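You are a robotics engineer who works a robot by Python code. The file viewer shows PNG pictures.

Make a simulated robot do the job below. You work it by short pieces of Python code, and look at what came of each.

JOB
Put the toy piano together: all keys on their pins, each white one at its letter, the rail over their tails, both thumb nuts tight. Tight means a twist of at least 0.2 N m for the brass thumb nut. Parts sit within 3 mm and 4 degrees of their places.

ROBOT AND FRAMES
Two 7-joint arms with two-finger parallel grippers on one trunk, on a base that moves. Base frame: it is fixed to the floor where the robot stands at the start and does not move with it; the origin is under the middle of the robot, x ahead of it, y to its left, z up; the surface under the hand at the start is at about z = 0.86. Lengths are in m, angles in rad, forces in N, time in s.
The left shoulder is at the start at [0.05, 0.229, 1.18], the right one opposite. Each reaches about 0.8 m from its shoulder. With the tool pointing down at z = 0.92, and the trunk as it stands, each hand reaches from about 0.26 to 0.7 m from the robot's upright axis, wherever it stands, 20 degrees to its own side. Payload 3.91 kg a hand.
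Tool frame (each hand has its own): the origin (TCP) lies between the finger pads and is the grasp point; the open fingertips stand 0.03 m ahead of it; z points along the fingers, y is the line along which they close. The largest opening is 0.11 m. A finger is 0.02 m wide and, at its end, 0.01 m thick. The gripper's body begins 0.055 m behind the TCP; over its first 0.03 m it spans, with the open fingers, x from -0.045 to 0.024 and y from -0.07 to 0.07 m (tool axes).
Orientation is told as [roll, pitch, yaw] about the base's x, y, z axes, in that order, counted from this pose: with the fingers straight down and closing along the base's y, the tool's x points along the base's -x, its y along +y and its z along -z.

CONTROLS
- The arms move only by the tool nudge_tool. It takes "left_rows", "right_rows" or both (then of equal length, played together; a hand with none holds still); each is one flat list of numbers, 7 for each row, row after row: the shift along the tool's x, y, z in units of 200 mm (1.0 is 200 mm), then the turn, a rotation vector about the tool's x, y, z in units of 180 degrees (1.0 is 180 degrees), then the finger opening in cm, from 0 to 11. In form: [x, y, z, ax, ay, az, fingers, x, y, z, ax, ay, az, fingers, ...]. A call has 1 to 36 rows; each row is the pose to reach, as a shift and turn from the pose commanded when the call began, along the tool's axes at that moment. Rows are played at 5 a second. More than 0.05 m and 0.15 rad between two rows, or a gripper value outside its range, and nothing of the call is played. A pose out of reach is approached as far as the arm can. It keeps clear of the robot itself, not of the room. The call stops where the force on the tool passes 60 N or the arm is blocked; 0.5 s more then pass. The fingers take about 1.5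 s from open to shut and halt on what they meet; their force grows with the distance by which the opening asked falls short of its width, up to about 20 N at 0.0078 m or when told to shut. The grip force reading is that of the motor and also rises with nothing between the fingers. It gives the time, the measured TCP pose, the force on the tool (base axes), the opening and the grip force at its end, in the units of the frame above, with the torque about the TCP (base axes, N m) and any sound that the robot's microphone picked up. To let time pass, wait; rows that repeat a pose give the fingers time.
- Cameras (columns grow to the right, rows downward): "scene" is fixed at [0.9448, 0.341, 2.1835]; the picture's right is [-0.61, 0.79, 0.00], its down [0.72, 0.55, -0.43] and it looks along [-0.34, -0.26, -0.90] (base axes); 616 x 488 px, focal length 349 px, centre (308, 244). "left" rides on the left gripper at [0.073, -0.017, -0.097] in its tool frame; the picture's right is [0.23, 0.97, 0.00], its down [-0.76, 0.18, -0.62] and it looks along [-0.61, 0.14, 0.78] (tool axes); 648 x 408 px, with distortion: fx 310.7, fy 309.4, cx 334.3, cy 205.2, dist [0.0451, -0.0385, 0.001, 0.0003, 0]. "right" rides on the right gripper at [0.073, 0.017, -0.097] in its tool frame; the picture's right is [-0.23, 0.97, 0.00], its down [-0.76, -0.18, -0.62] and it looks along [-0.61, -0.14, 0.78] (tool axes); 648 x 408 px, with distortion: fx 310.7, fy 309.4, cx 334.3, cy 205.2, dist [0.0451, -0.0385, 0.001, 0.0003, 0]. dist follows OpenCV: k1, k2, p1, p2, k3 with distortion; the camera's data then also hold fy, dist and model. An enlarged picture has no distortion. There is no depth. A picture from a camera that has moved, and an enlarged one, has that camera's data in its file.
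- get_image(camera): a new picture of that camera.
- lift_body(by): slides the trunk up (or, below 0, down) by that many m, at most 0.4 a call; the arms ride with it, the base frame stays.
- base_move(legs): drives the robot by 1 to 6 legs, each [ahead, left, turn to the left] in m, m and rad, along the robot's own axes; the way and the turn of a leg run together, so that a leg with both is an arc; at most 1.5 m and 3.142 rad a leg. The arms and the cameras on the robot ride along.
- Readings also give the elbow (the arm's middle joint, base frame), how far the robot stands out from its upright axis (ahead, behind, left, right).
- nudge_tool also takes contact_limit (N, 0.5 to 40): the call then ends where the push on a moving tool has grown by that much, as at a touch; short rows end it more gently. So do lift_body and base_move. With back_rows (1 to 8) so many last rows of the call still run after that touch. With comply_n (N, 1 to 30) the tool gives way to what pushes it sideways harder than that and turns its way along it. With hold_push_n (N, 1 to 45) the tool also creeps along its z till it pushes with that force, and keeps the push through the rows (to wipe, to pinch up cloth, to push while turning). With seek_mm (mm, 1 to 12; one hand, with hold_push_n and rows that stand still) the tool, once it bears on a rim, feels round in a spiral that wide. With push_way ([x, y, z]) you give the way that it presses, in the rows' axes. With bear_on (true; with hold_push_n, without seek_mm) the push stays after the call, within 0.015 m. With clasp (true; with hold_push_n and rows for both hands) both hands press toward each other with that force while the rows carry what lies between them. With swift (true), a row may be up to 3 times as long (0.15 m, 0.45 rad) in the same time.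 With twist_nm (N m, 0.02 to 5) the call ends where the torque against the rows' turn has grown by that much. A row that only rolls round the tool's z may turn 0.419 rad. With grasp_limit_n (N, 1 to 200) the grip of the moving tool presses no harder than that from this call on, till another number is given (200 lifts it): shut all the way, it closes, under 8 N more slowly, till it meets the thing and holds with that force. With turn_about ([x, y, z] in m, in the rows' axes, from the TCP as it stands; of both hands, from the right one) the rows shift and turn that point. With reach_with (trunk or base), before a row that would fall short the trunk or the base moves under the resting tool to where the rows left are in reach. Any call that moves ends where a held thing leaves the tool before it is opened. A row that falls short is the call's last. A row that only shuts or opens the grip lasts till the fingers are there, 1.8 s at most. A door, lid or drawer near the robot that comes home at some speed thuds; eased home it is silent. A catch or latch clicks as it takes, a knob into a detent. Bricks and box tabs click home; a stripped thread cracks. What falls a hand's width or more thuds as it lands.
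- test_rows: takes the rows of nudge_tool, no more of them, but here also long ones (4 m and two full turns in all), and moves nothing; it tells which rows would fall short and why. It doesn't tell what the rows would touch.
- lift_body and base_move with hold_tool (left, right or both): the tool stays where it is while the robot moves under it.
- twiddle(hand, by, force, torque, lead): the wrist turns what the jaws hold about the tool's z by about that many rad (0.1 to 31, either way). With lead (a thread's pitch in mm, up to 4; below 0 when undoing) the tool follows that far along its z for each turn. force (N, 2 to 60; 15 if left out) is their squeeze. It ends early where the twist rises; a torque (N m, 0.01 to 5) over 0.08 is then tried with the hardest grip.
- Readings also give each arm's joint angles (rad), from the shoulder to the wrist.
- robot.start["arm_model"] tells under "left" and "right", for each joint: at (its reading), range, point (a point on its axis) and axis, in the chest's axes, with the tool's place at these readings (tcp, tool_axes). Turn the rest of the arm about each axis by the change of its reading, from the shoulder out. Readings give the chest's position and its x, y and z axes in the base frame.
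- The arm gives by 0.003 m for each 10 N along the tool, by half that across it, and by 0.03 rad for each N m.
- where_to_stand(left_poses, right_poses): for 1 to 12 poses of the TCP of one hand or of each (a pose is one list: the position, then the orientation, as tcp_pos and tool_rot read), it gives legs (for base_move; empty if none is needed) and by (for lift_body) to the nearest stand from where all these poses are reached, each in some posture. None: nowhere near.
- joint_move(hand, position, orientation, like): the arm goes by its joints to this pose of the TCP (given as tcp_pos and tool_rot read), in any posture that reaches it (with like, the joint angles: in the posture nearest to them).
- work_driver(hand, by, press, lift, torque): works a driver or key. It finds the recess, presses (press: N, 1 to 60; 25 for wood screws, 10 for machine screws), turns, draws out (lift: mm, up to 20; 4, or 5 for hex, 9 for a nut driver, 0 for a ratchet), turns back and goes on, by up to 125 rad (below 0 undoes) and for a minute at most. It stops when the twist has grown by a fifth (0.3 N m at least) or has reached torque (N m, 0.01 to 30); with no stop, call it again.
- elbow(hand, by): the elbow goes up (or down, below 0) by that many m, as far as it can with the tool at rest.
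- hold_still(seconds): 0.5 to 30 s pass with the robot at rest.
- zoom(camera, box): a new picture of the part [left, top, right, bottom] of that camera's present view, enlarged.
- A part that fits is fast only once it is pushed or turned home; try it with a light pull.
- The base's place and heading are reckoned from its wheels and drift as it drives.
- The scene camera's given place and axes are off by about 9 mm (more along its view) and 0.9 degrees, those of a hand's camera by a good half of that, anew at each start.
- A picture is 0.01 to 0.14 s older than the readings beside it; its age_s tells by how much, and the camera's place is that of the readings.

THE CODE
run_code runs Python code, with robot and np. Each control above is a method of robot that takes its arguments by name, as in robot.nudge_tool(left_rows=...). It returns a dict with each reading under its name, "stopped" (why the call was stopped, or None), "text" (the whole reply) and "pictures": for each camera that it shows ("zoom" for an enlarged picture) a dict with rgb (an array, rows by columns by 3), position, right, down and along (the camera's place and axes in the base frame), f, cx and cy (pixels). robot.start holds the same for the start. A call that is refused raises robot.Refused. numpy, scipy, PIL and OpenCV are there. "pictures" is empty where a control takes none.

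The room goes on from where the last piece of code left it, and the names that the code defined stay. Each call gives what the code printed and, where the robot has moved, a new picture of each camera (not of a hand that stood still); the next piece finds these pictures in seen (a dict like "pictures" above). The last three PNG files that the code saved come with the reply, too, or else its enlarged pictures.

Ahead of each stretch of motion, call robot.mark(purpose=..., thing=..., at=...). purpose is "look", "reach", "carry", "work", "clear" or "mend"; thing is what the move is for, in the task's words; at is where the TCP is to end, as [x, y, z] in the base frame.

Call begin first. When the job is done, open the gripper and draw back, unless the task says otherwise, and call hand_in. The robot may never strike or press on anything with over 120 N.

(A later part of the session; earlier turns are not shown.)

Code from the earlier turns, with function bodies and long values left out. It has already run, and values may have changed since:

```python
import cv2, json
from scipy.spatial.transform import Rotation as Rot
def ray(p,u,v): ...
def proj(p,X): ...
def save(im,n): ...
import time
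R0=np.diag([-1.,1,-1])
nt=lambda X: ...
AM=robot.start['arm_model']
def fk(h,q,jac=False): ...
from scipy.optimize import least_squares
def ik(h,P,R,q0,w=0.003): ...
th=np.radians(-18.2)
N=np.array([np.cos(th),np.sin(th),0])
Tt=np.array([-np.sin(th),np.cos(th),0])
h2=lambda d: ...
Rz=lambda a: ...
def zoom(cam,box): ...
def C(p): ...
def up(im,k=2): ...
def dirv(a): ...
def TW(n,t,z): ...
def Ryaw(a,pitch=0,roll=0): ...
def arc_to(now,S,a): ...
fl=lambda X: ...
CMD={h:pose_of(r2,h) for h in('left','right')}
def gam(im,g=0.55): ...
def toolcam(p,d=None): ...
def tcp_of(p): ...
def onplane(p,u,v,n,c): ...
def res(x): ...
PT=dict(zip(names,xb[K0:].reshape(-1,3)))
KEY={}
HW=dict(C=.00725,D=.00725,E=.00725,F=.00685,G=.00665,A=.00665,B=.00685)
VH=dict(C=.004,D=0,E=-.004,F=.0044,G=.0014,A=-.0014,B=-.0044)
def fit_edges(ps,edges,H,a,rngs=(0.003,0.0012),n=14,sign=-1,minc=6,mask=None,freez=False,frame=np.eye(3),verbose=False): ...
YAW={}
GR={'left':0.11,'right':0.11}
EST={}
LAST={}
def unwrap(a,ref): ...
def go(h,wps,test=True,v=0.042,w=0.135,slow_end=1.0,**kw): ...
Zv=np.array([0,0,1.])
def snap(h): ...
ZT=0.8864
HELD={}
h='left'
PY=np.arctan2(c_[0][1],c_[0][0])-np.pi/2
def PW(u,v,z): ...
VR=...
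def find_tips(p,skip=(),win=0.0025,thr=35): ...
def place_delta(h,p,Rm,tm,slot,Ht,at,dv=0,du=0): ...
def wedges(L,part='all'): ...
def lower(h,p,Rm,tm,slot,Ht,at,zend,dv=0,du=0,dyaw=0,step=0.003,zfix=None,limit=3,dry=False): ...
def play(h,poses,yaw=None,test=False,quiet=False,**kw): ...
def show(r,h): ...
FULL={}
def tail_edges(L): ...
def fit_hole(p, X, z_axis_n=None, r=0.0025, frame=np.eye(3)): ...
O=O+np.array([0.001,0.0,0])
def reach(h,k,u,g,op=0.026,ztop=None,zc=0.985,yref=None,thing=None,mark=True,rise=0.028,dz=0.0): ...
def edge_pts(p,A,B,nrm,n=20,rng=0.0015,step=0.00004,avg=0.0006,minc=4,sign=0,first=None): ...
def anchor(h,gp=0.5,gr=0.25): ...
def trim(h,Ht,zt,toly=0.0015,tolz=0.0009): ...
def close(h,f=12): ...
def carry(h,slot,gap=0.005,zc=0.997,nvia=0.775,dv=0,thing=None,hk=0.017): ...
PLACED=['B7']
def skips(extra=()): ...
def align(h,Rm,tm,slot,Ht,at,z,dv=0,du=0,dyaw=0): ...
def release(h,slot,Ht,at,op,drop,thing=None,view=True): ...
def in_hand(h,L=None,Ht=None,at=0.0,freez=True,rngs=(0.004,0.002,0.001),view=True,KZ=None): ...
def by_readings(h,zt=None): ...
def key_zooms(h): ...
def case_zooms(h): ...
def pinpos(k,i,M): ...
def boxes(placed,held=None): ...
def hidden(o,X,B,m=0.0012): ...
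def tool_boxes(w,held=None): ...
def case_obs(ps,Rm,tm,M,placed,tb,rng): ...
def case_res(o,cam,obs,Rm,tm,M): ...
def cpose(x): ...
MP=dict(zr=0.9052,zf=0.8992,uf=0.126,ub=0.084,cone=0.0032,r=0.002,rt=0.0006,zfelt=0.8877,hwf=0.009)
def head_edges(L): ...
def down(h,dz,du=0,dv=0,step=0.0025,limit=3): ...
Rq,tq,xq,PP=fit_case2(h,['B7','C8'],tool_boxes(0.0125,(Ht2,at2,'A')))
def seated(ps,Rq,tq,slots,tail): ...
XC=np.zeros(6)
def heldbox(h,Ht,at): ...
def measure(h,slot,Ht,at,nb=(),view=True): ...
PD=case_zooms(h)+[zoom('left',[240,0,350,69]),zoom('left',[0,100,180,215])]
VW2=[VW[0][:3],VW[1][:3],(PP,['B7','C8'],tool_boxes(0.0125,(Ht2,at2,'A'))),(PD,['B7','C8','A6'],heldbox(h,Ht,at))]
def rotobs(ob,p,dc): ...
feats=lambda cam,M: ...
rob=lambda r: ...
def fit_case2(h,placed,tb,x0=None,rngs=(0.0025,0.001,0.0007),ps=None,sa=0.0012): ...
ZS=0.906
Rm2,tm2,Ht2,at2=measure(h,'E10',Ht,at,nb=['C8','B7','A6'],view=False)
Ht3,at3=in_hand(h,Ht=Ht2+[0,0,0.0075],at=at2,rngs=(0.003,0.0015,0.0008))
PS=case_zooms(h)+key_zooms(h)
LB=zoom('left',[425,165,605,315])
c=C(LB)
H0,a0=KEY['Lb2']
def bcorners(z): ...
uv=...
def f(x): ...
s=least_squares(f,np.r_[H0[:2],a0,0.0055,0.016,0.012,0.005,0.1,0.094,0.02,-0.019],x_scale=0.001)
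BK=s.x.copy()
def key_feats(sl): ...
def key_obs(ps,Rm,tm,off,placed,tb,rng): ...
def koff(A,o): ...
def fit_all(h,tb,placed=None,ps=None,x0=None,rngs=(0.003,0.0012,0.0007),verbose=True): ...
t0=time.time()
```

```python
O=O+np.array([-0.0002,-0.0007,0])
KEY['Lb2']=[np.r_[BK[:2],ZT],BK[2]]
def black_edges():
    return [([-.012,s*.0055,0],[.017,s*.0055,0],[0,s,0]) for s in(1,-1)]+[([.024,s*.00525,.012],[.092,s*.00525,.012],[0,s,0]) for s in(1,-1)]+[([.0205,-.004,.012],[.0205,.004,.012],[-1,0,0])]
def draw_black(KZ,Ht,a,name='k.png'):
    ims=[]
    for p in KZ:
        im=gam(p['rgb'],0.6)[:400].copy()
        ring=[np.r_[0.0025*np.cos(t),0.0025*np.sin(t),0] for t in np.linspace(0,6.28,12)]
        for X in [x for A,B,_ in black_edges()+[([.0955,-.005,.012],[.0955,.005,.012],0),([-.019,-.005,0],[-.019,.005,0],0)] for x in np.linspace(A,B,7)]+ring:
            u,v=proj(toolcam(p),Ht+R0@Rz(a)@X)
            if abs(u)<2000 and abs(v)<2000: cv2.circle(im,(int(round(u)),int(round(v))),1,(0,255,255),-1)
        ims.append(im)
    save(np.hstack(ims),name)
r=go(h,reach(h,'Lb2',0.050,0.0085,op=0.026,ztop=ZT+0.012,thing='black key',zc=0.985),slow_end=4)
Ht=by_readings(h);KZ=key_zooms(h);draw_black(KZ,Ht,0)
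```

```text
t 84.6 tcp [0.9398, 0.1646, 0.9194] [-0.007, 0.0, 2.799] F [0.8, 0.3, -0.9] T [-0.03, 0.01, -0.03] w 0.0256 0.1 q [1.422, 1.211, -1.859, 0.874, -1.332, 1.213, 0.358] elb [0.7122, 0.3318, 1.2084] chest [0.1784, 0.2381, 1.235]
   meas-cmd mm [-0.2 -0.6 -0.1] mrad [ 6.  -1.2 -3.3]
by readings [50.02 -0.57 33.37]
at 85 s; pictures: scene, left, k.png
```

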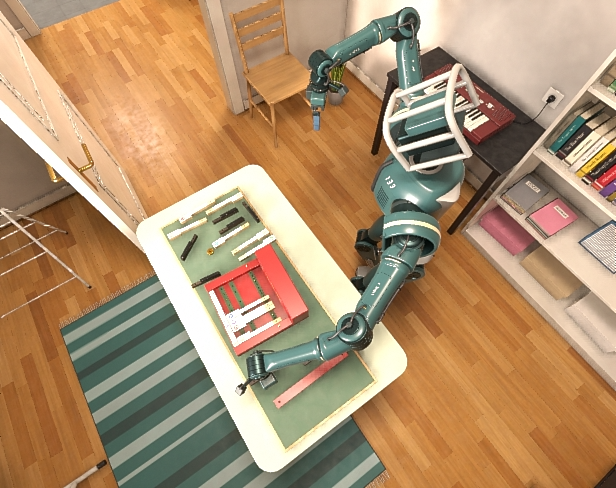

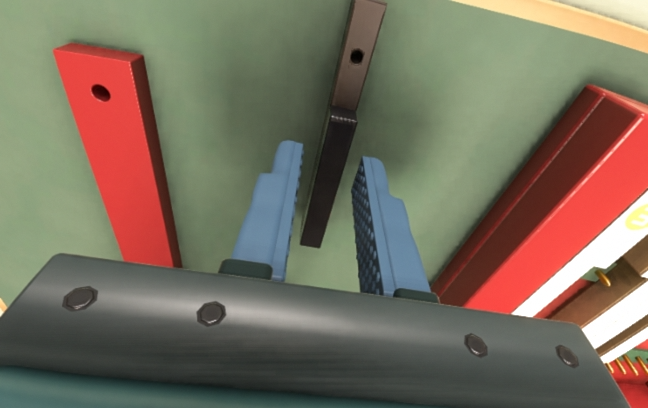

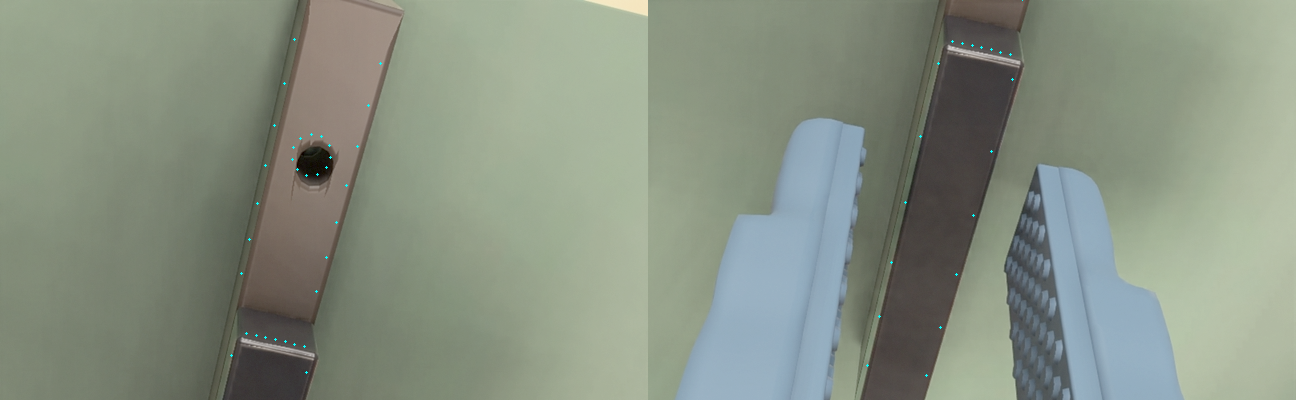

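```python
def black_in_hand(h,Ht,a,rngs=(0.002,0.0008),view=True,KZ=None):
    tc=HELD[h]['tailcam'];KZ=KZ or [zoom(h,b) for b in {'left':[[270,10,450,123],[240,95,420,208],[255,190,375,280]],'right':[[190,10,370,123],[220,95,400,208],[290,190,410,280]]}[h]]
    cs=[toolcam(p) for p in KZ];Ht=np.array(Ht,float);H0=Ht.copy();w=LAST[h][h+'_width']
    for rng in rngs:
        R=R0@Rz(a);cam=R.T@(cs[0]['position']-Ht);s_=-np.sign(cam[1]);F=[]
        F+=[([u,s_*.0055,0],[0,s_,0],0,0) for u in np.arange(-.014,.016,.003)]+[([u,s_*.00525,.012],[0,s_,0],0,0) for u in np.arange(.024,.094,.004)]
        F+=[([.0025*np.cos(t),.0025*np.sin(t),0],[np.cos(t),np.sin(t),0],1,1) for t in np.arange(0,6.28,0.4)]
        F+=[([.0955 if tc else .0205,v,.012],[1 if tc else -1,0,0],0,2) for v in np.linspace(-.004,.004,7)]
        if not tc: F+=[([.1003,v,0],[1,0,0],0,3) for v in np.linspace(-.004,.004,7)]
        X=np.array([f[0] for f in F]);vis=~hidden(cs[0]['position'],Ht+X@R.T,tool_boxes(w),0.0006)&~hidden(cam,X,[((.0205,-.005,0),(.095,.005,.0115))],0);obs=[]
        for c in cs:
            for j in np.where(vis)[0]:
                A,n,sg,g=F[j];Aw=Ht+R@A;e=edge_pts(c,Aw,Aw+R@[-n[1],n[0],0]*1e-5,R@n,n=1,rng=rng,step=0.00004,avg=0.0002 if g==1 else 0.0006,minc=1.5,sign=sg,first=False)
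                if len(e): obs.append((A,n,ray(c,*e[0])[0],g))
        A,n,D,G=[np.array([o[i] for o in obs],float) for i in range(4)]
        def f(x,raw=False):
            R=R0@Rz(x[3]);o=R.T@(cs[0]['position']-x[:3]);d=D@R;Xs=o+d*((A[:,2]-o[2])/d[:,2])[:,None];r=((Xs-A)*n).sum(1)
            return r if raw else np.r_[rob(r/(0.0001 if rng<0.0015 else 0.0004)),(x[2]-H0[2])/0.001,(x[:2]-H0[:2])/0.005]
        x=least_squares(f,np.r_[Ht,a],x_scale=[.001,.001,.001,.01]).x;Ht,a=x[:3],x[3]
    r=f(x,True)*1e3;print('black in hand',(Ht*1e3).round(2),'mrad',round(unwrap(a-(0 if tc else np.pi),0)*1e3,1),{int(g):(int((G==g).sum()),round(float(np.median(r[G==g])),2),round(float((np.abs(r[G==g])<0.2).mean()),2)) for g in set(G)})
    if view: draw_black(KZ,Ht,a)
    return Ht,a
Ht,at=black_in_hand(h,[0.0487,0,0.0335],0,view=False)
r=close(h);Ht,at=black_in_hand(h,[Ht[0],0,Ht[2]],0)
```

```text
black in hand [48.83  0.58 34.07] mrad -1.1 {0: (30, 0.01, 0.97), 1: (16, 0.13, 0.38), 2: (7, -0.01, 1.0)}
t 85.9 tcp [0.9399, 0.1649, 0.9192] [-0.007, 0.0, 2.799] F [-1.2, -0.9, 0.9] T [0.0, 0.02, 0.01] w 0.0107 10.2 q [1.421, 1.21, -1.859, 0.873, -1.332, 1.215, 0.358] elb [0.7122, 0.3318, 1.2084] chest [0.1784, 0.2381, 1.235]
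   > left_mean force: [-0.12, 0.28, 0.17]
   meas-cmd mm [-0.1 -0.3 -0.3] mrad [ 6.2 -1.1 -3.3]
black in hand [4.933e+01 2.000e-02 3.264e+01] mrad 2.6 {0: (23, 0.0, 0.91), 1: (16, 0.08, 0.62)}
at 86 s; pictures: scene, left, k.png
```

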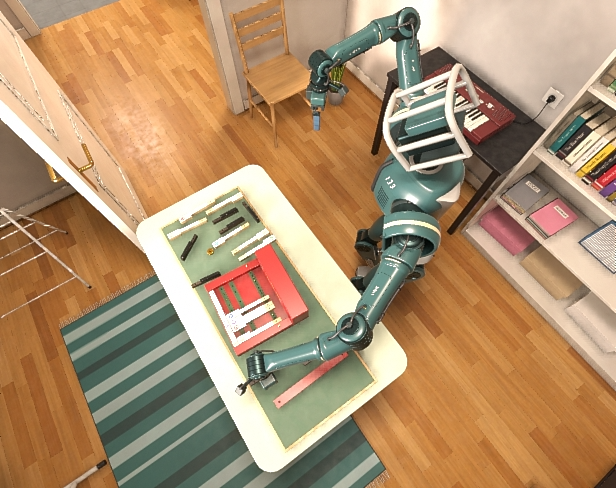

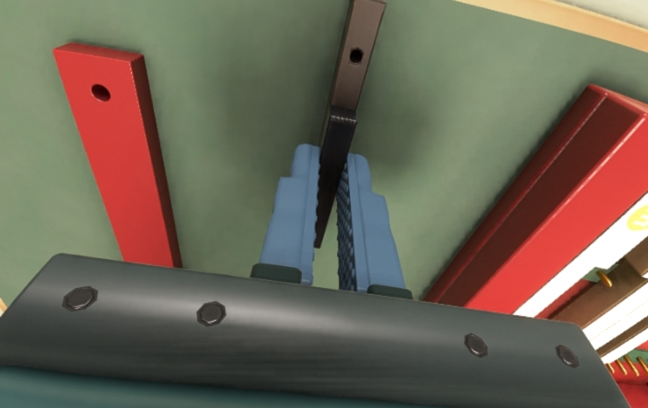

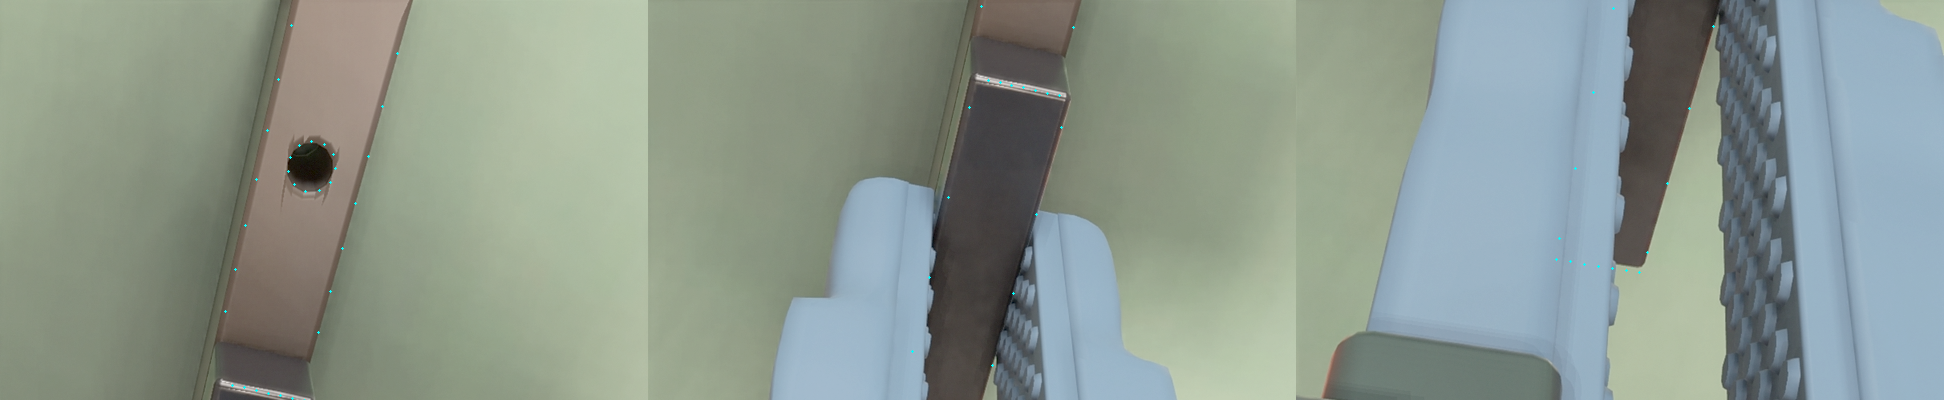

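```python
import inspect
def black_in_hand(h,Ht,a,rngs=(0.002,0.0008),view=True,KZ=None,sz=0.00005):
    tc=HELD[h]['tailcam'];KZ=KZ or [zoom(h,b) for b in {'left':[[270,10,450,123],[240,95,420,208],[255,190,375,280]],'right':[[190,10,370,123],[220,95,400,208],[290,190,410,280]]}[h]]
    cs=[toolcam(p) for p in KZ];Ht=np.array(Ht,float);H0=Ht.copy();w=LAST[h][h+'_width']
    for rng in rngs:
        R=R0@Rz(a);cam=R.T@(cs[0]['position']-Ht);s_=-np.sign(cam[1]);F=[]
        F+=[([u,s_*.0055,0],[0,s_,0],0,0) for u in np.arange(-.014,.016,.003)]+[([u,s_*.00525,.012],[0,s_,0],0,4) for u in np.arange(.024,.094,.004)]
        F+=[([.0026*np.cos(t),.0026*np.sin(t),0],[np.cos(t),np.sin(t),0],1,1) for t in np.arange(0,6.28,0.4)]
        F+=[([.0955 if tc else .0205,v,.012],[1 if tc else -1,0,0],0,2) for v in np.linspace(-.004,.004,7)]
        if not tc: F+=[([.1003,v,0],[1,0,0],0,3) for v in np.linspace(-.004,.004,7)]
        X=np.array([f[0] for f in F]);vis=~hidden(cs[0]['position'],Ht+X@R.T,tool_boxes(w),0.0003)&~hidden(cam,X,[((.0205,-.005,0),(.095,.005,.0115))],0);obs=[]
        for c in cs:
            for j in np.where(vis)[0]:
                A,n,sg,g=F[j];Aw=Ht+R@A;e=edge_pts(c,Aw,Aw+R@[-n[1],n[0],0]*1e-5,R@n,n=1,rng=rng,step=0.00004,avg=0.0002 if g==1 else 0.0006,minc=1.5,sign=sg,first=False)
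                if len(e): obs.append((A,n,ray(c,*e[0])[0],g))
        A,n,D,G=[np.array([o[i] for o in obs],float) for i in range(4)]
        def f(x,raw=False):
            R=R0@Rz(x[3]);o=R.T@(cs[0]['position']-x[:3]);d=D@R;Xs=o+d*((A[:,2]-o[2])/d[:,2])[:,None];r=((Xs-A)*n).sum(1)
            return r if raw else np.r_[rob(r/(0.0001 if rng<0.0015 else 0.0004)),(x[2]-H0[2])/sz,(x[:2]-H0[:2])/0.005]
        x=least_squares(f,np.r_[Ht,a],x_scale=[.001,.001,.001,.01]).x;Ht,a=x[:3],x[3]
    r=f(x,True)*1e3;print('black in hand',(Ht*1e3).round(2),'mrad',round(unwrap(a-(0 if tc else np.pi),0)*1e3,1),{int(g):(int((G==g).sum()),round(float(np.median(r[G==g])),2),round(float((np.abs(r[G==g])<0.2).mean()),2)) for g in set(G)})
    if view: draw_black(KZ,Ht,a)
    return Ht,a
ORDER=['C1','b1','D2','b2','E3','F4','b3','G5','b4','A6','b5','B7','C8','b6','D9','b7','E10']
def gaps(slot,loc,yaw,off):
    # side clearances (mm) of the held key to its seated neighbours, at the tail and at the front
    i=ORDER.index(slot);out={}
    me=lambda u:loc[1]+yaw*u
    for s in(-1,1):
        for d in(1,2):
            j=i+s*d
            if not 0<=j<17 or ORDER[j] not in off: continue
            nb=ORDER[j];o=off[nb];ov=lambda u:VR[nb]+o[1]+(o[2]-o[1])*u/0.126
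            if d==1:
                w=0.0055 if slot[0]=='b' else HW[slot[0]];out[nb]=[round(float(s*(ov(u)-me(u))-w-HW[nb[0]])*1e3,2) for u in(-0.019,0.1 if slot[0]=='b' else 0.152)]
            elif slot[0]!='b' and ORDER[i+s][0]=='b':
                out[nb]=[round(float(s*(ov(u)+VH[nb[0]]-me(u)-VH[slot[0]])-0.0226)*1e3,2) for u in(0.102,0.152)]
    return out
def measure(h,slot,Ht,at,view=False):
    k=HELD[h]
    if slot[0]=='b': Ht,at=black_in_hand(h,Ht,at,rngs=(0.0012,0.0006),view=view)
    else: Ht,at=in_hand(h,Ht=Ht,at=at-(0 if k['tailcam'] else np.pi),rngs=(0.0015,0.0008),view=view,freez=True)
    Rm,tm,off,x,PS=fit_all(h,heldbox(h,Ht,at),x0=XC)
    loc,Rk,_,_=place_delta(h,FULL[h],Rm,tm,slot,Ht,at);print('gaps',gaps(slot,loc,Rot.from_matrix(Rm.T@Rk).as_rotvec()[2],off))
    HELD[h]['off']=off;HELD[h]['loc']=loc;HELD[h]['x']=x
    return Rm,tm,Ht,at
Ht,at=black_in_hand(h,[0.049,0,0.0338],0,view=False)
HELD[h].update(u=Ht[0],zt=Ht[2]-0.001)
wps=carry(h,'b5',gap=0.005,thing='black key',zc=1.0,hk=0.016)
print([w[0].round(3) for w in wps])
r=go(h,wps,slow_end=3)
Rm,tm,Ht,at=measure(h,'b5',Ht,at,view=True)
```

```text
black in hand [49.25  0.24 33.8 ] mrad 2.6 {0: (10, 0.02, 0.9), 1: (16, 0.04, 0.5), 4: (13, 0.0, 1.0)}
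[array([0.94 , 0.165, 0.948]), array([0.93 , 0.152, 0.978]), array([0.869, 0.073, 1.   ]), array([ 0.805, -0.01 ,  0.988]), array([ 0.798, -0.019,  0.96 ])]
t 91.9 tcp [0.7975, -0.0202, 0.9607] [0.004, -0.001, -0.385] F [0.4, -0.4, 0.0] T [-0.04, -0.01, 0.0] w 0.0106 11.9 q [1.517, 0.983, -1.784, 1.246, -1.518, 1.319, -2.194] elb [0.7089, 0.2543, 1.2228] chest [0.1764, 0.2388, 1.2392]
   meas-cmd mm [-0.4 -0.3  0. ] mrad [ 3.5 -1.8  0.6]
black in hand [48.55  0.21 33.79] mrad 3.2 {0: (10, 0.02, 1.0), 1: (16, 0.09, 0.5), 4: (13, 0.01, 1.0)}
case [-1.56  1.06 -0.63 -1.33  0.9   0.62] pins 112 0.97 keys 85 1.0 {'B7': [0.32, 0.71, 0.41], 'C8': [0.36, 0.38, 0.27], 'A6': [0.53, -0.12, -0.17], 'E10': [0.4, 0.56, 0.37]}
key vs pins: du 2.08 dv -0.30 top z 0.9264 rot mrad [ 3.2 -0.6  4.9]
gaps {'A6': [0.7, 1.33], 'B7': [2.27, 1.4]}
at 92 s; pictures: scene, left, k.png
```

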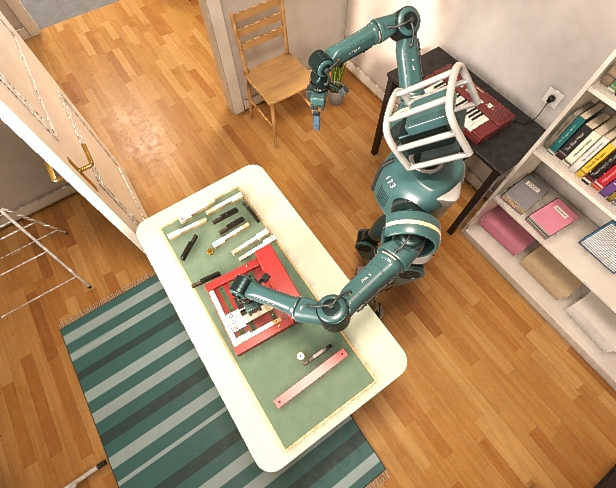

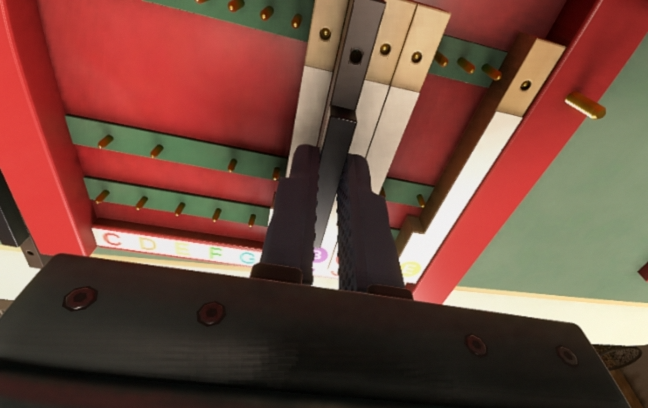

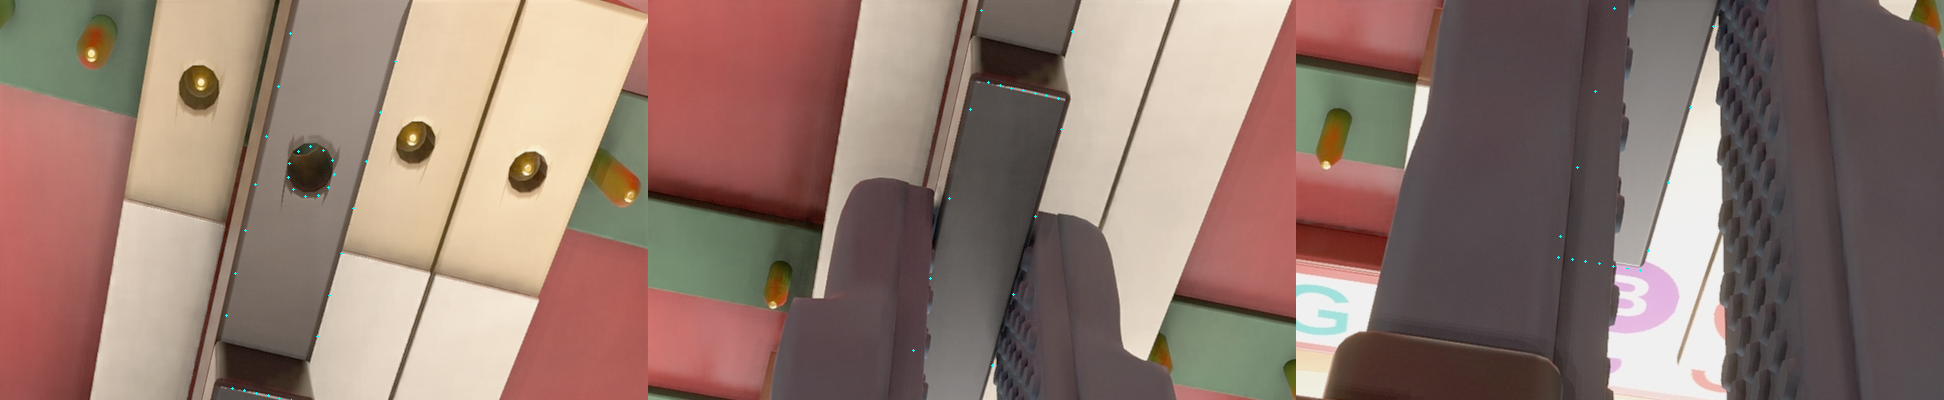

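```python
r=lower(h,FULL[h],Rm,tm,'b5',Ht,at,0.9045,dv=0.0003,du=0.0001,zfix=0.9240,step=0.0025,limit=3.5)
Rm2,tm2,Ht2,at2=measure(h,'b5',Ht,at,view=True)
```

```text
key vs pins: du 2.08 dv -0.30 top z 0.9264 rot mrad [ 3.2 -0.6  4.9]
t 94.7 tcp [0.7955, -0.0198, 0.9379] [0.005, -0.001, -0.393] F [0.5, -0.3, 0.2] T [0.0, -0.01, -0.01] w 0.0106 12.3 q [1.473, 0.97, -1.789, 1.232, -1.525, 1.276, -2.203] elb [0.7082, 0.255, 1.2156] chest [0.1763, 0.2388, 1.2392]
   > stopped in row 10 (left hand): the force on the tool changed by as much as was asked; the commanded pose now lies on the row's line, as far along as the tool got
   meas-cmd mm [-0.3 -0.3 -0. ] mrad [ 4.  -2.3 -2.3]
black in hand [4.852e+01 2.000e-02 3.379e+01] mrad 10.0 {0: (10, 0.17, 0.1), 1: (16, 0.05, 0.75), 4: (13, -0.02, 0.85)}
case [-1.16  1.38  0.89 -1.2   1.14  0.3 ] pins 111 0.97 keys 74 1.0 {'B7': [0.39, 0.72, 0.25], 'C8': [0.39, 0.4, 0.21], 'A6': [0.56, -0.17, -0.12], 'E10': [0.46, 0.64, 0.4]}
key vs pins: du 0.02 dv 0.02 top z 0.9045 rot mrad [ 3.2 -1.   4.1]
gaps {'A6': [1.1, 1.55], 'B7': [1.96, 1.03]}
at 95 s; pictures: scene, left, k.png
```

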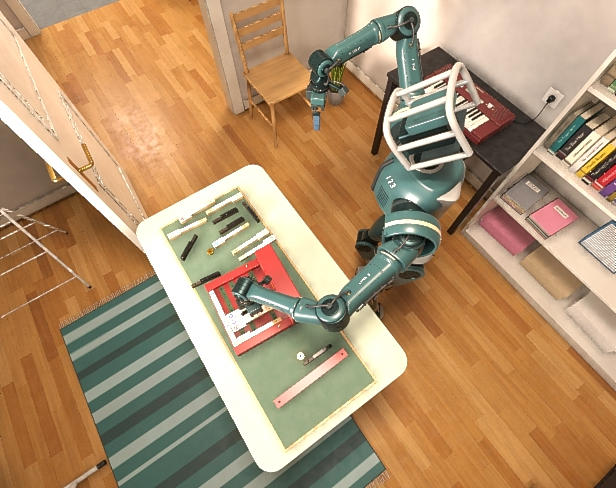

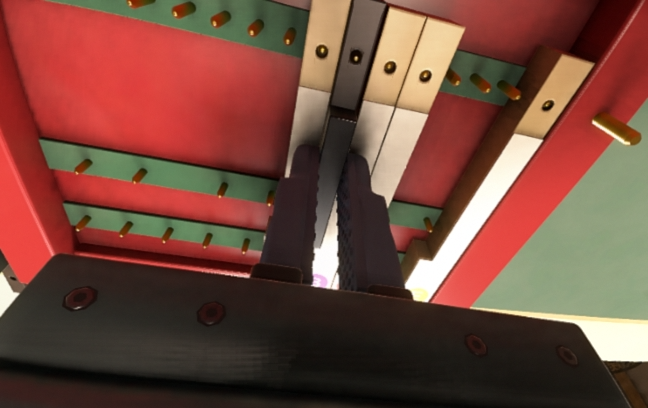

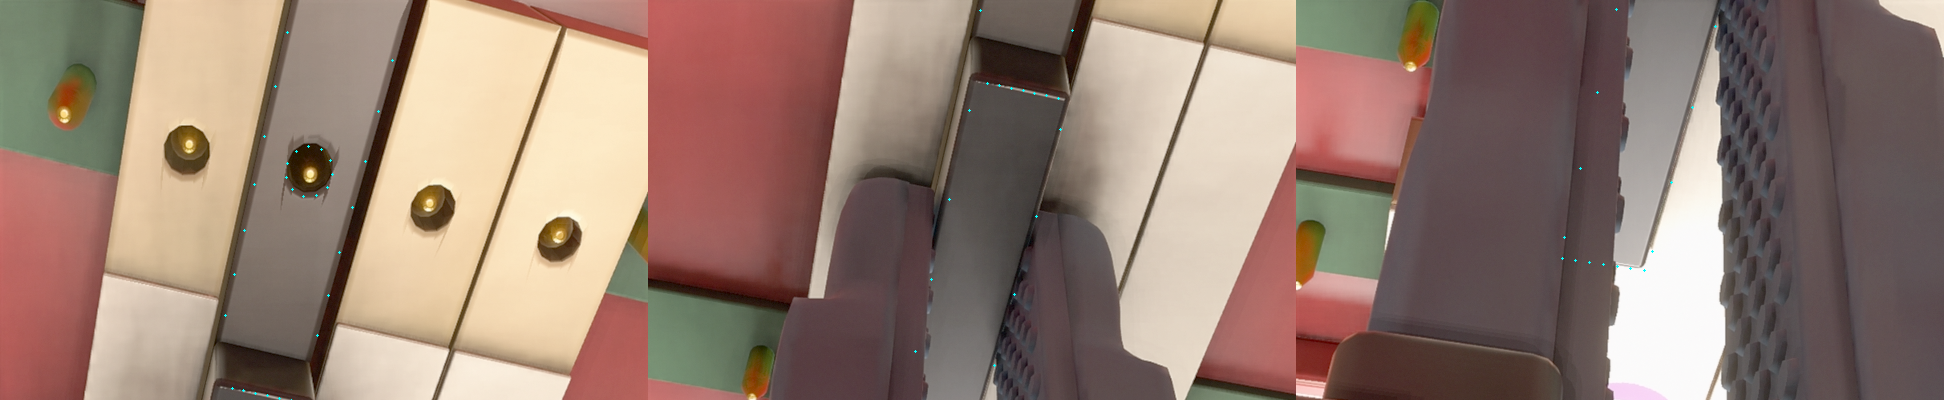

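```python
now=(np.array([0.1768,0.2383,0]),-1.0695)
park=now[0]+Rz(now[1])@np.array([0.42,0.24,1.12])
robot.mark(purpose='clear',thing='black key',at=fl(park))
r=play(h,[(CMD[h][0],CMD[h][1],0.018)]);PLACED.append('b5')
Ht3,at3=black_in_hand(h,Ht2,0.003,sz=0.002)
P0=CMD[h][0];y0=YAW[h]
r=go(h,[(P0+Zv*0.035,y0,0.018),(P0+0.2*(park-P0)+Zv*0.09,y0-0.05,0.025),(park,y0-0.3,0.04)])
S_=TW(0.10,0.097,0);a_=th+np.radians(47.5)
leg=arc_to(now,S_,a_);print(leg)
robot.mark(purpose='reach',thing='white key G',at=fl(S_+Rz(a_)@np.array([0.387,-0.242,1.24])))
r3=robot.base_move(legs=[leg]);print(r3['text'])
```

```text
t 95.2 tcp [0.7954, -0.0197, 0.9378] [0.005, -0.001, -0.393] F [-0.5, 0.7, 0.0] T [0.03, 0.02, 0.02] w 0.0175 0.0 q [1.473, 0.97, -1.789, 1.232, -1.525, 1.276, -2.203] elb [0.7082, 0.255, 1.2156] chest [0.1763, 0.2388, 1.2392]
   > left_mean force: [0.39, -0.01, 0.5]
   meas-cmd mm [-0.4 -0.3 -0.1] mrad [ 4.1 -2.3 -2.3]
black in hand [48.6   0.19 33.86] mrad 7.8 {0: (10, -0.5, 0.0), 1: (16, 0.08, 0.56), 2: (5, -0.0, 0.8), 4: (21, 0.0, 1.0)}
t 97.8 tcp [0.5883, -0.0166, 1.1218] [-0.002, -0.002, -0.693] F [-0.1, -0.3, 0.7] T [-0.04, 0.04, 0.01] w 0.0431 0.0 q [1.827, 0.976, -1.641, 1.943, -1.386, 1.649, -1.794] elb [0.7076, 0.2605, 1.2835] chest [0.178, 0.2387, 1.235]
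   meas-cmd mm [-0.6 -2.1  2. ] mrad [-2.4 -0.9 -2. ]
[-0.0007257513236941085, -0.20544675967649373, 1.5808814708343384]
time_s: 108.3
left_tcp_pos: [0.3809, 0.4697, 1.1208]
left_tool_rot: [-0.001, -0.001, 0.873]
left_ft_force: [0.1, 0.7, 0.0]
left_wrist_torque: [0.02, 0.02, 0.0]
left_width: 0.0398
left_grasp_force: 0.2
left_joint angles: [1.827, 0.977, -1.641, 1.943, -1.386, 1.649, -1.796]
left_elbow: [0.1049, 0.5882, 1.2821]
right_tcp_pos: [0.5817, 0.029, 1.239]
right_tool_rot: [-0.001, -0.002, 0.497]
right_ft_force: [0.1, 0.2, 0.7]
right_wrist_torque: [0.02, -0.02, -0.01]
right_width: 0.11
right_grasp_force: 0.1
right_joint angles: [-0.351, 2.429, 0.634, 1.895, -0.784, 1.424, -2.447]
right_elbow: [0.4564, -0.2425, 1.4585]
trunk travel left (down, up): [-0.456, 0.047]
robot x, y, heading: [0.125, 0.0548, 0.496]
stands out: [0.468, 0.295, 0.538, 0.497]
chest position: [0.1247, 0.0591, 1.2367]
chest axes: [[0.88, 0.4749, 0.0], [-0.4749, 0.88, -0.0002], [-0.0001, 0.0002, 1.0]]
stops so far: 1
cut short: leg 1
at 108 s; pictures: scene, right, left, k.png
```

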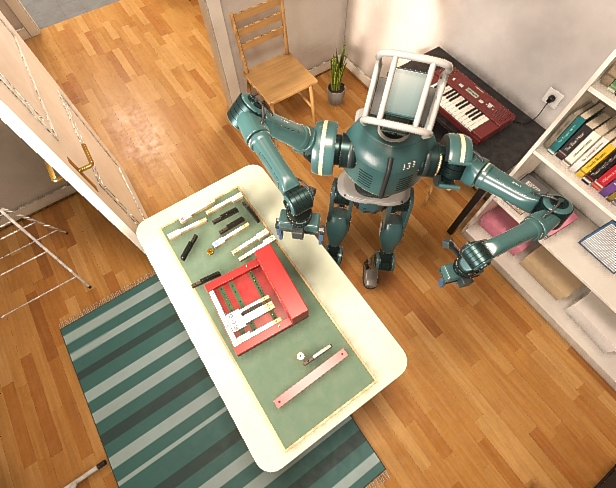

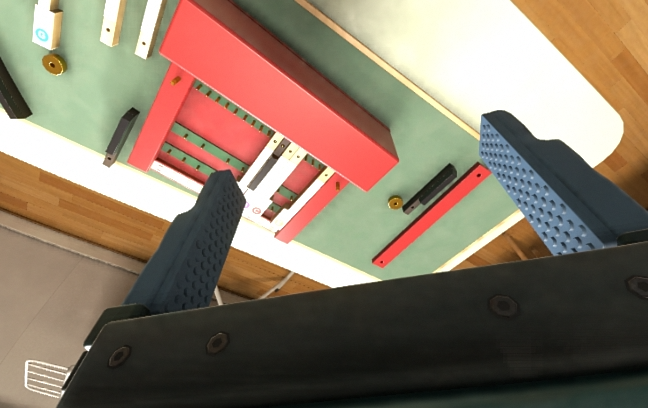

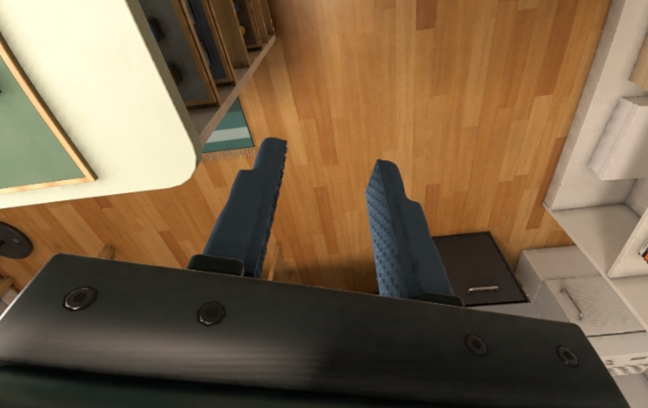

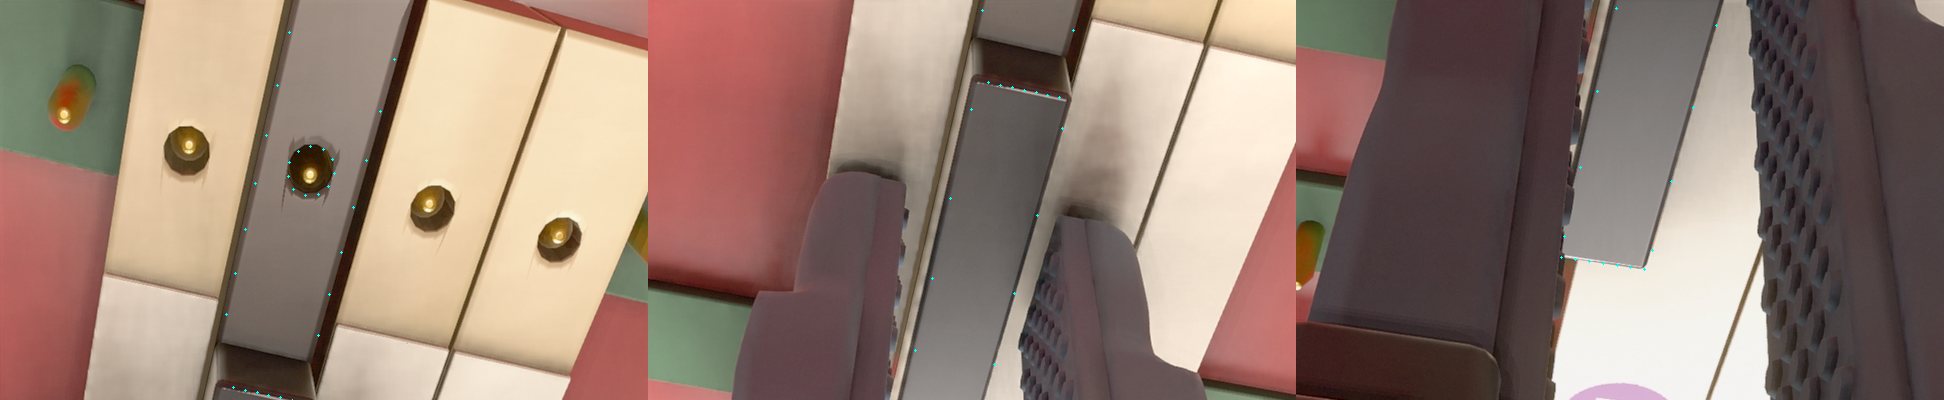

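```python
h='right';LAST['right']=r3;fr_=snap('right');FULL[h]=fr_
Q1=zoom('right',[20,0,240,175]);Q2=zoom('right',[300,140,510,280])
def mark_pts(p,ks):
    im=up(p['rgb']).copy();c=C(p)
    for k in ks:
        u,v=proj(c,PT[k])*2+0.5
        if 0<u<1300 and 0<v<830: cv2.drawMarker(im,(int(round(u)),int(round(v))),(0,255,255),cv2.MARKER_CROSS,9,1);cv2.putText(im,k,(int(u)+8,int(v)-6),0,0.45,(0,255,255),1)
    return im
ks=['hD','hF','nR','hRb5','sR','sL','nL','hLb1','railF','railN','w1','b1','b2','chRo','chRi']
save(mark_pts(Q1,ks),'a.png');save(mark_pts(Q2,ks),'b.png')
# gripper housing, from its outline in the camera
c=toolcam(fr_)
for uv in((105,321),(375,283),(645,243)): print(onplane(c,[uv[0]],[uv[1]],[1,0,0],0.024).round(4),onplane(c,[uv[0]],[uv[1]],[0,0,1],-0.055).round(4))
```

```text
[[ 0.024  -0.0548 -0.0564]] [[ 0.0222 -0.0571 -0.055 ]]
[[ 0.024   0.0054 -0.0572]] [[ 0.0211  0.0051 -0.055 ]]
[[ 0.024   0.0519 -0.0571]] [[ 0.0212  0.0543 -0.055 ]]
at 108 s; pictures: a.png, b.png
```

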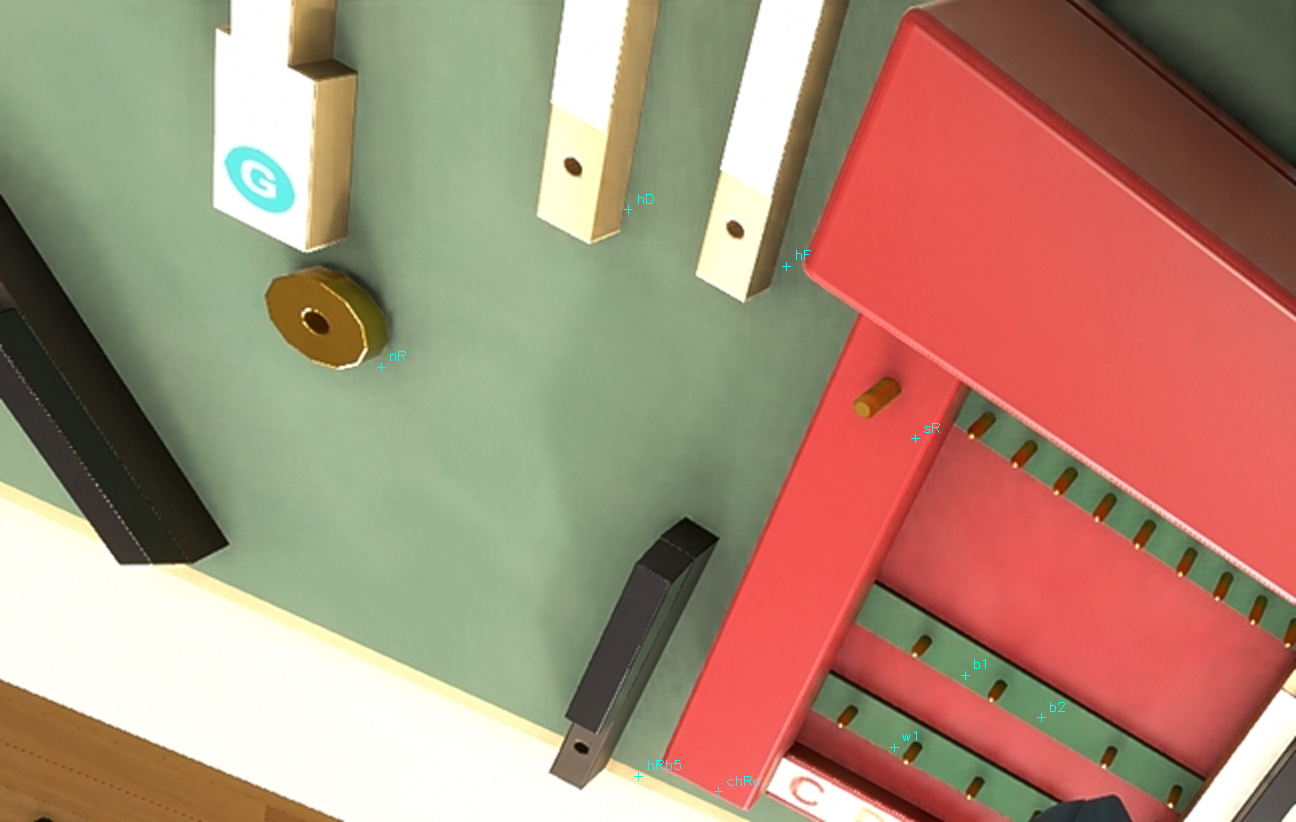

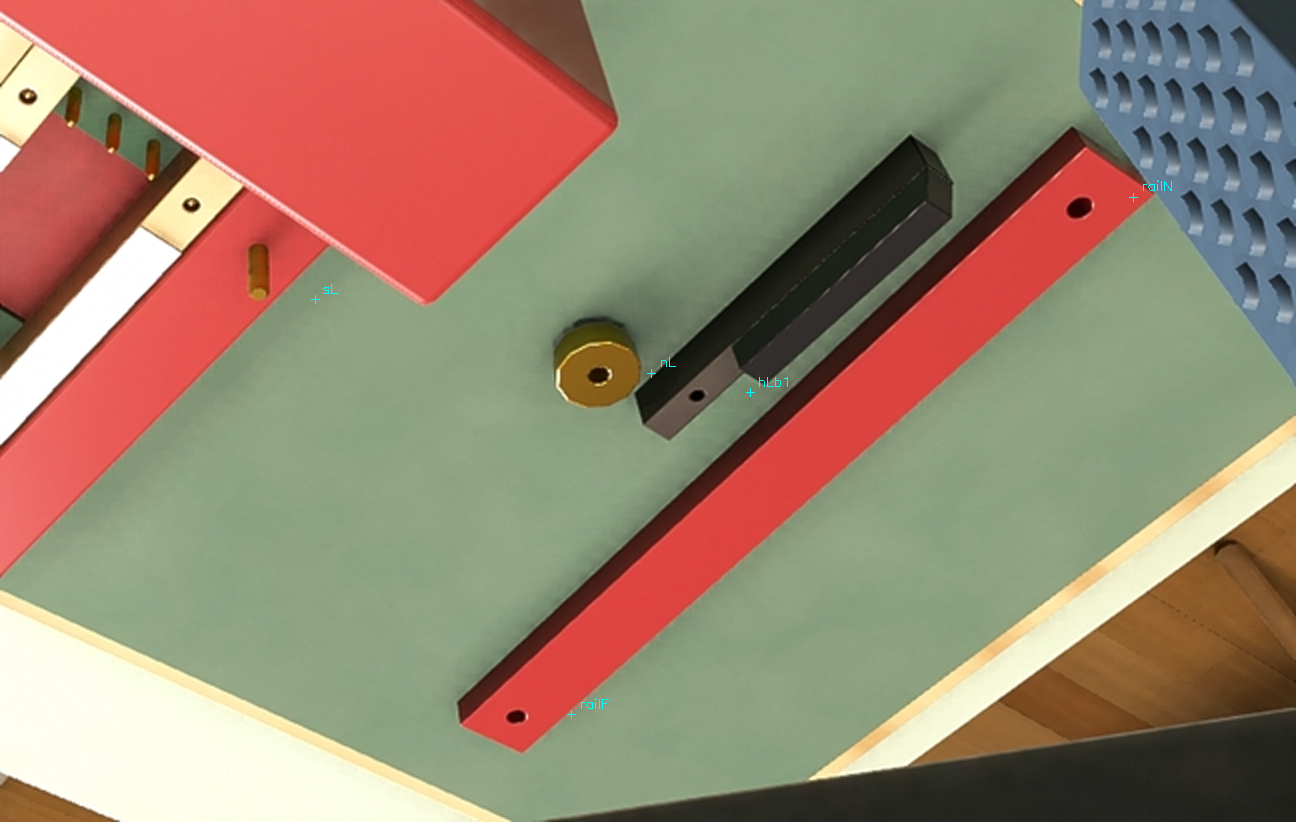

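```python
def reloc(obs):
    global O,PY,th,N,Tt
    c0=np.mean([PT[k] for p,d in obs for k in d],0)*[1,1,0]
    T=lambda x,X:Rz(x[2])@(X-c0)+c0+[x[0],x[1],x[3]]
    f=lambda x:np.r_[np.concatenate([proj(C(p),T(x,PT[k]))-uv for p,d in obs for k,uv in d.items()]),x[3]/0.001]
    s=least_squares(f,np.zeros(4),x_scale=0.001);x=s.x.copy();print('drift',(x*1e3).round(2),'px',s.fun.round(1));x[3]=0
    for k in PT: PT[k]=T(x,PT[k])
    for k in KEY: KEY[k]=[T(x,KEY[k][0]),KEY[k][1]+x[2]]
    O=T(x,O);PY+=x[2];th+=x[2];N=dirv(th);Tt=dirv(th+np.pi/2)
reloc([(Q1,h2(dict(hD=(573,167),hF=(735,229),nR=(315,321),hRb5=(581,748),sR=(863,408),w1=(841,726),b1=(915,655),b2=(991,700)))),(Q2,h2(dict(sL=(259,293),nL=(598,375),hLb1=(697,396),railF=(516,717),railN=(1079,208))))])
CH=np.array([0.1247,0.0591,1.2367]);HD=0.496
sh=CH+Rz(HD)@[0.05,-0.229,0];print('shoulder',nt(sh),'axis',nt(CH),np.degrees(th),'O',nt(O))
for k,u in(('G',.066),('C1',.066),('D2',.066),('E3',.058),('Rb4',.05),('Rb5',.05),('Rb3',.05)):
    G=KEY[k][0]+dirv(KEY[k][1])*u;print(k,nt(G),np.linalg.norm(G+Zv*0.215-sh).round(3))
for sl in('D9','b6'): print(sl,np.linalg.norm(PW(0.066,VR[sl],0.93+0.19)-sh).round(3))
def ikw(h,P,R,q0): return ik(h,Rz(-HD)@(P-CH),Rz(-HD)@R,q0)
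G=KEY['G'][0]+dirv(KEY['G'][1])*0.066;yG=unwrap(KEY['G'][1]+np.pi,th-np.pi);hov=np.r_[G[:2],1.02]
qn=np.array(r3['right_joint angles'])
for q0 in([1.6,1.9,1.9,1.6,1.6,1.3,0.3],[1.6,1.9,1.9,1.6,1.6,1.3,-0.3],[1.2,2.1,1.5,1.6,1.2,1.3,0]):
    q,e=ikw(h,hov,Ryaw(yG),np.array(q0));print(q.round(2),round(e,4))
print([round(x,3) for x in AM['left']['at']],AM['left']['axis'][2],AM['right']['axis'][2])
```

```text
drift [ -2.64 -15.57 -25.41   1.77] px [-0.2  0.4 -0.1  0.6  0.6  0.8 -0.4  0.  -0.   0.6  0.2 -1.  -0.2 -1.3
  0.6 -1.3 -0.2  0.2 -0.1  0.  -0.4  0.1 -0.6 -0.4  0.6 -0.   1.8]
shoulder (0.301, -0.018) axis (0.098, 0.098) -19.655969142328313 O (0.71, 0.211)
G (0.684, -0.094) 0.413
C1 (0.749, -0.28) 0.536
D2 (0.821, -0.224) 0.575
E3 (0.646, -0.245) 0.434
Rb4 (0.862, -0.133) 0.588
Rb5 (0.852, 0.026) 0.568
Rb3 (0.561, -0.135) 0.316
D9 0.582
b6 0.574
[ 2.16  0.28  2.01  1.88  1.09  0.88 -1.05] 0.0001
[ 1.96  0.2   1.9   1.88  1.3   1.09 -1.15] 0.0001
[ 1.77  0.14  1.78  1.88  1.45  1.28 -1.19] 0.0001
[1.749, 0.613, -1.28, 1.867, -1.304, 1.898, -1.821] [-0.8053, -0.5749, -0.1449] [0.2535, -0.6461, 0.7199]
at 108 s; pictures: none, as the robot has not moved
```

```python
def fkw(h,q,pts=False):
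    P,R,J,pt=fk(h,q,True)
    return (CH+Rz(HD)@P,Rz(HD)@R,CH+Rz(HD)@pt[3])
for q0 in([1.65,1.9,-1.95,1.7,-1.65,1.25,0.3],[1.3,1.9,-1.5,1.7,-1.3,1.25,0.3]):
    q,e=ikw(h,hov,Ryaw(yG),np.array(q0));print(q.round(2),round(e,4),fkw(h,q)[2].round(3))
    for f_ in np.linspace(0,1,9):
        P,R,E=fkw(h,qn+(q-qn)*f_);print('  ',nt(P),P[2].round(3),'tilt',np.degrees(np.arccos(-R[2,2])).round(0),'elbow',nt(E),E[2].round(2))
```

```text
[ 1.69  1.96 -1.73  1.88 -1.63  1.53  0.73] 0.0 [ 0.331 -0.424  1.222]
   (0.537, 0.224) 1.239 tilt 0.0 elbow (0.511, -0.074) 1.46
   (0.603, 0.158) 1.259 tilt 8.0 elbow (0.486, -0.129) 1.46
   (0.65, 0.08) 1.266 tilt 12.0 elbow (0.462, -0.181) 1.45
   (0.677, 0.004) 1.253 tilt 13.0 elbow (0.443, -0.225) 1.42
   (0.689, -0.059) 1.22 tilt 12.0 elbow (0.431, -0.26) 1.38
   (0.692, -0.099) 1.171 tilt 9.0 elbow (0.426, -0.284) 1.34
   (0.69, -0.116) 1.117 tilt 6.0 elbow (0.429, -0.295) 1.3
   (0.687, -0.112) 1.064 tilt 2.0 elbow (0.439, -0.296) 1.26
code69:8: RuntimeWarning: invalid value encountered in arccos
  P,R,E=fkw(h,qn+(q-qn)*f_);print('  ',nt(P),P[2].round(3),'tilt',np.degrees(np.arccos(-R[2,2])).round(0),'elbow',nt(E),E[2].round(2))
   (0.684, -0.094) 1.02 tilt nan elbow (0.455, -0.288) 1.22
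[ 1.23  1.96 -1.44  1.88 -1.51  1.36  0.73] 0.0 [ 0.337 -0.421  1.272]
   (0.537, 0.224) 1.239 tilt 0.0 elbow (0.511, -0.074) 1.46
   (0.597, 0.17) 1.248 tilt 6.0 elbow (0.494, -0.12) 1.46
   (0.643, 0.108) 1.247 tilt 9.0 elbow (0.477, -0.162) 1.45
   (0.674, 0.044) 1.234 tilt 11.0 elbow (0.464, -0.2) 1.43
   (0.692, -0.012) 1.206 tilt 10.0 elbow (0.454, -0.232) 1.4
   (0.699, -0.056) 1.166 tilt 8.0 elbow (0.448, -0.257) 1.37
   (0.698, -0.084) 1.119 tilt 6.0 elbow (0.447, -0.274) 1.34
   (0.693, -0.096) 1.068 tilt 3.0 elbow (0.451, -0.282) 1.3
   (0.684, -0.094) 1.02 tilt 0.0 elbow (0.459, -0.284) 1.27
at 108 s; pictures: none, as the robot has not moved
```

```python
hov=np.r_[G[:2],0.995];robot.mark(purpose='reach',thing='white key G',at=fl(np.r_[G[:2],0.91]))
r=robot.joint_move(hand='right',position=fl(hov),orientation=[0.0,0.0,float(unwrap(yG,0))],like=[1.55,1.96,-1.66,1.86,-1.6,1.42,0.73])
show(r,h);LAST[h]=r;FULL[h]=snap(h);CMD[h]=(np.array(fl(hov)),Ryaw(yG));YAW[h]=yG;GR[h]=0.11
print((EST[h][0]-CMD[h][0])*1e3,Rot.from_matrix(EST[h][1]@CMD[h][1].T).as_rotvec()*1e3)
Q3=zoom('right',[60,0,360,230]);Q4=zoom('right',[280,0,580,230]);Q5=zoom('right',[230,130,480,290])
ks=[k for k in PT if k[0] in 'hns']
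save(mark_pts(Q3,ks),'a.png');save(mark_pts(Q4,ks),'b.png');save(mark_pts(Q5,ks),'c.png')
```

```text
t 112.4 tcp [0.6121, -0.3178, 0.9948] [0.003, 0.0, 2.841] F [0.3, 0.0, 0.2] T [-0.02, -0.02, -0.02] w 0.11 0.1 q [1.4, 1.932, -1.621, 1.871, -1.576, 1.356, 0.733] elb [0.3396, -0.4259, 1.2505] chest [0.1246, 0.0594, 1.2357]
[1.13785956 1.05954254 0.64684909] [-3.33107026  1.77538931  0.36210316]
at 112 s; pictures: scene, right, a.png, b.png, c.png
```

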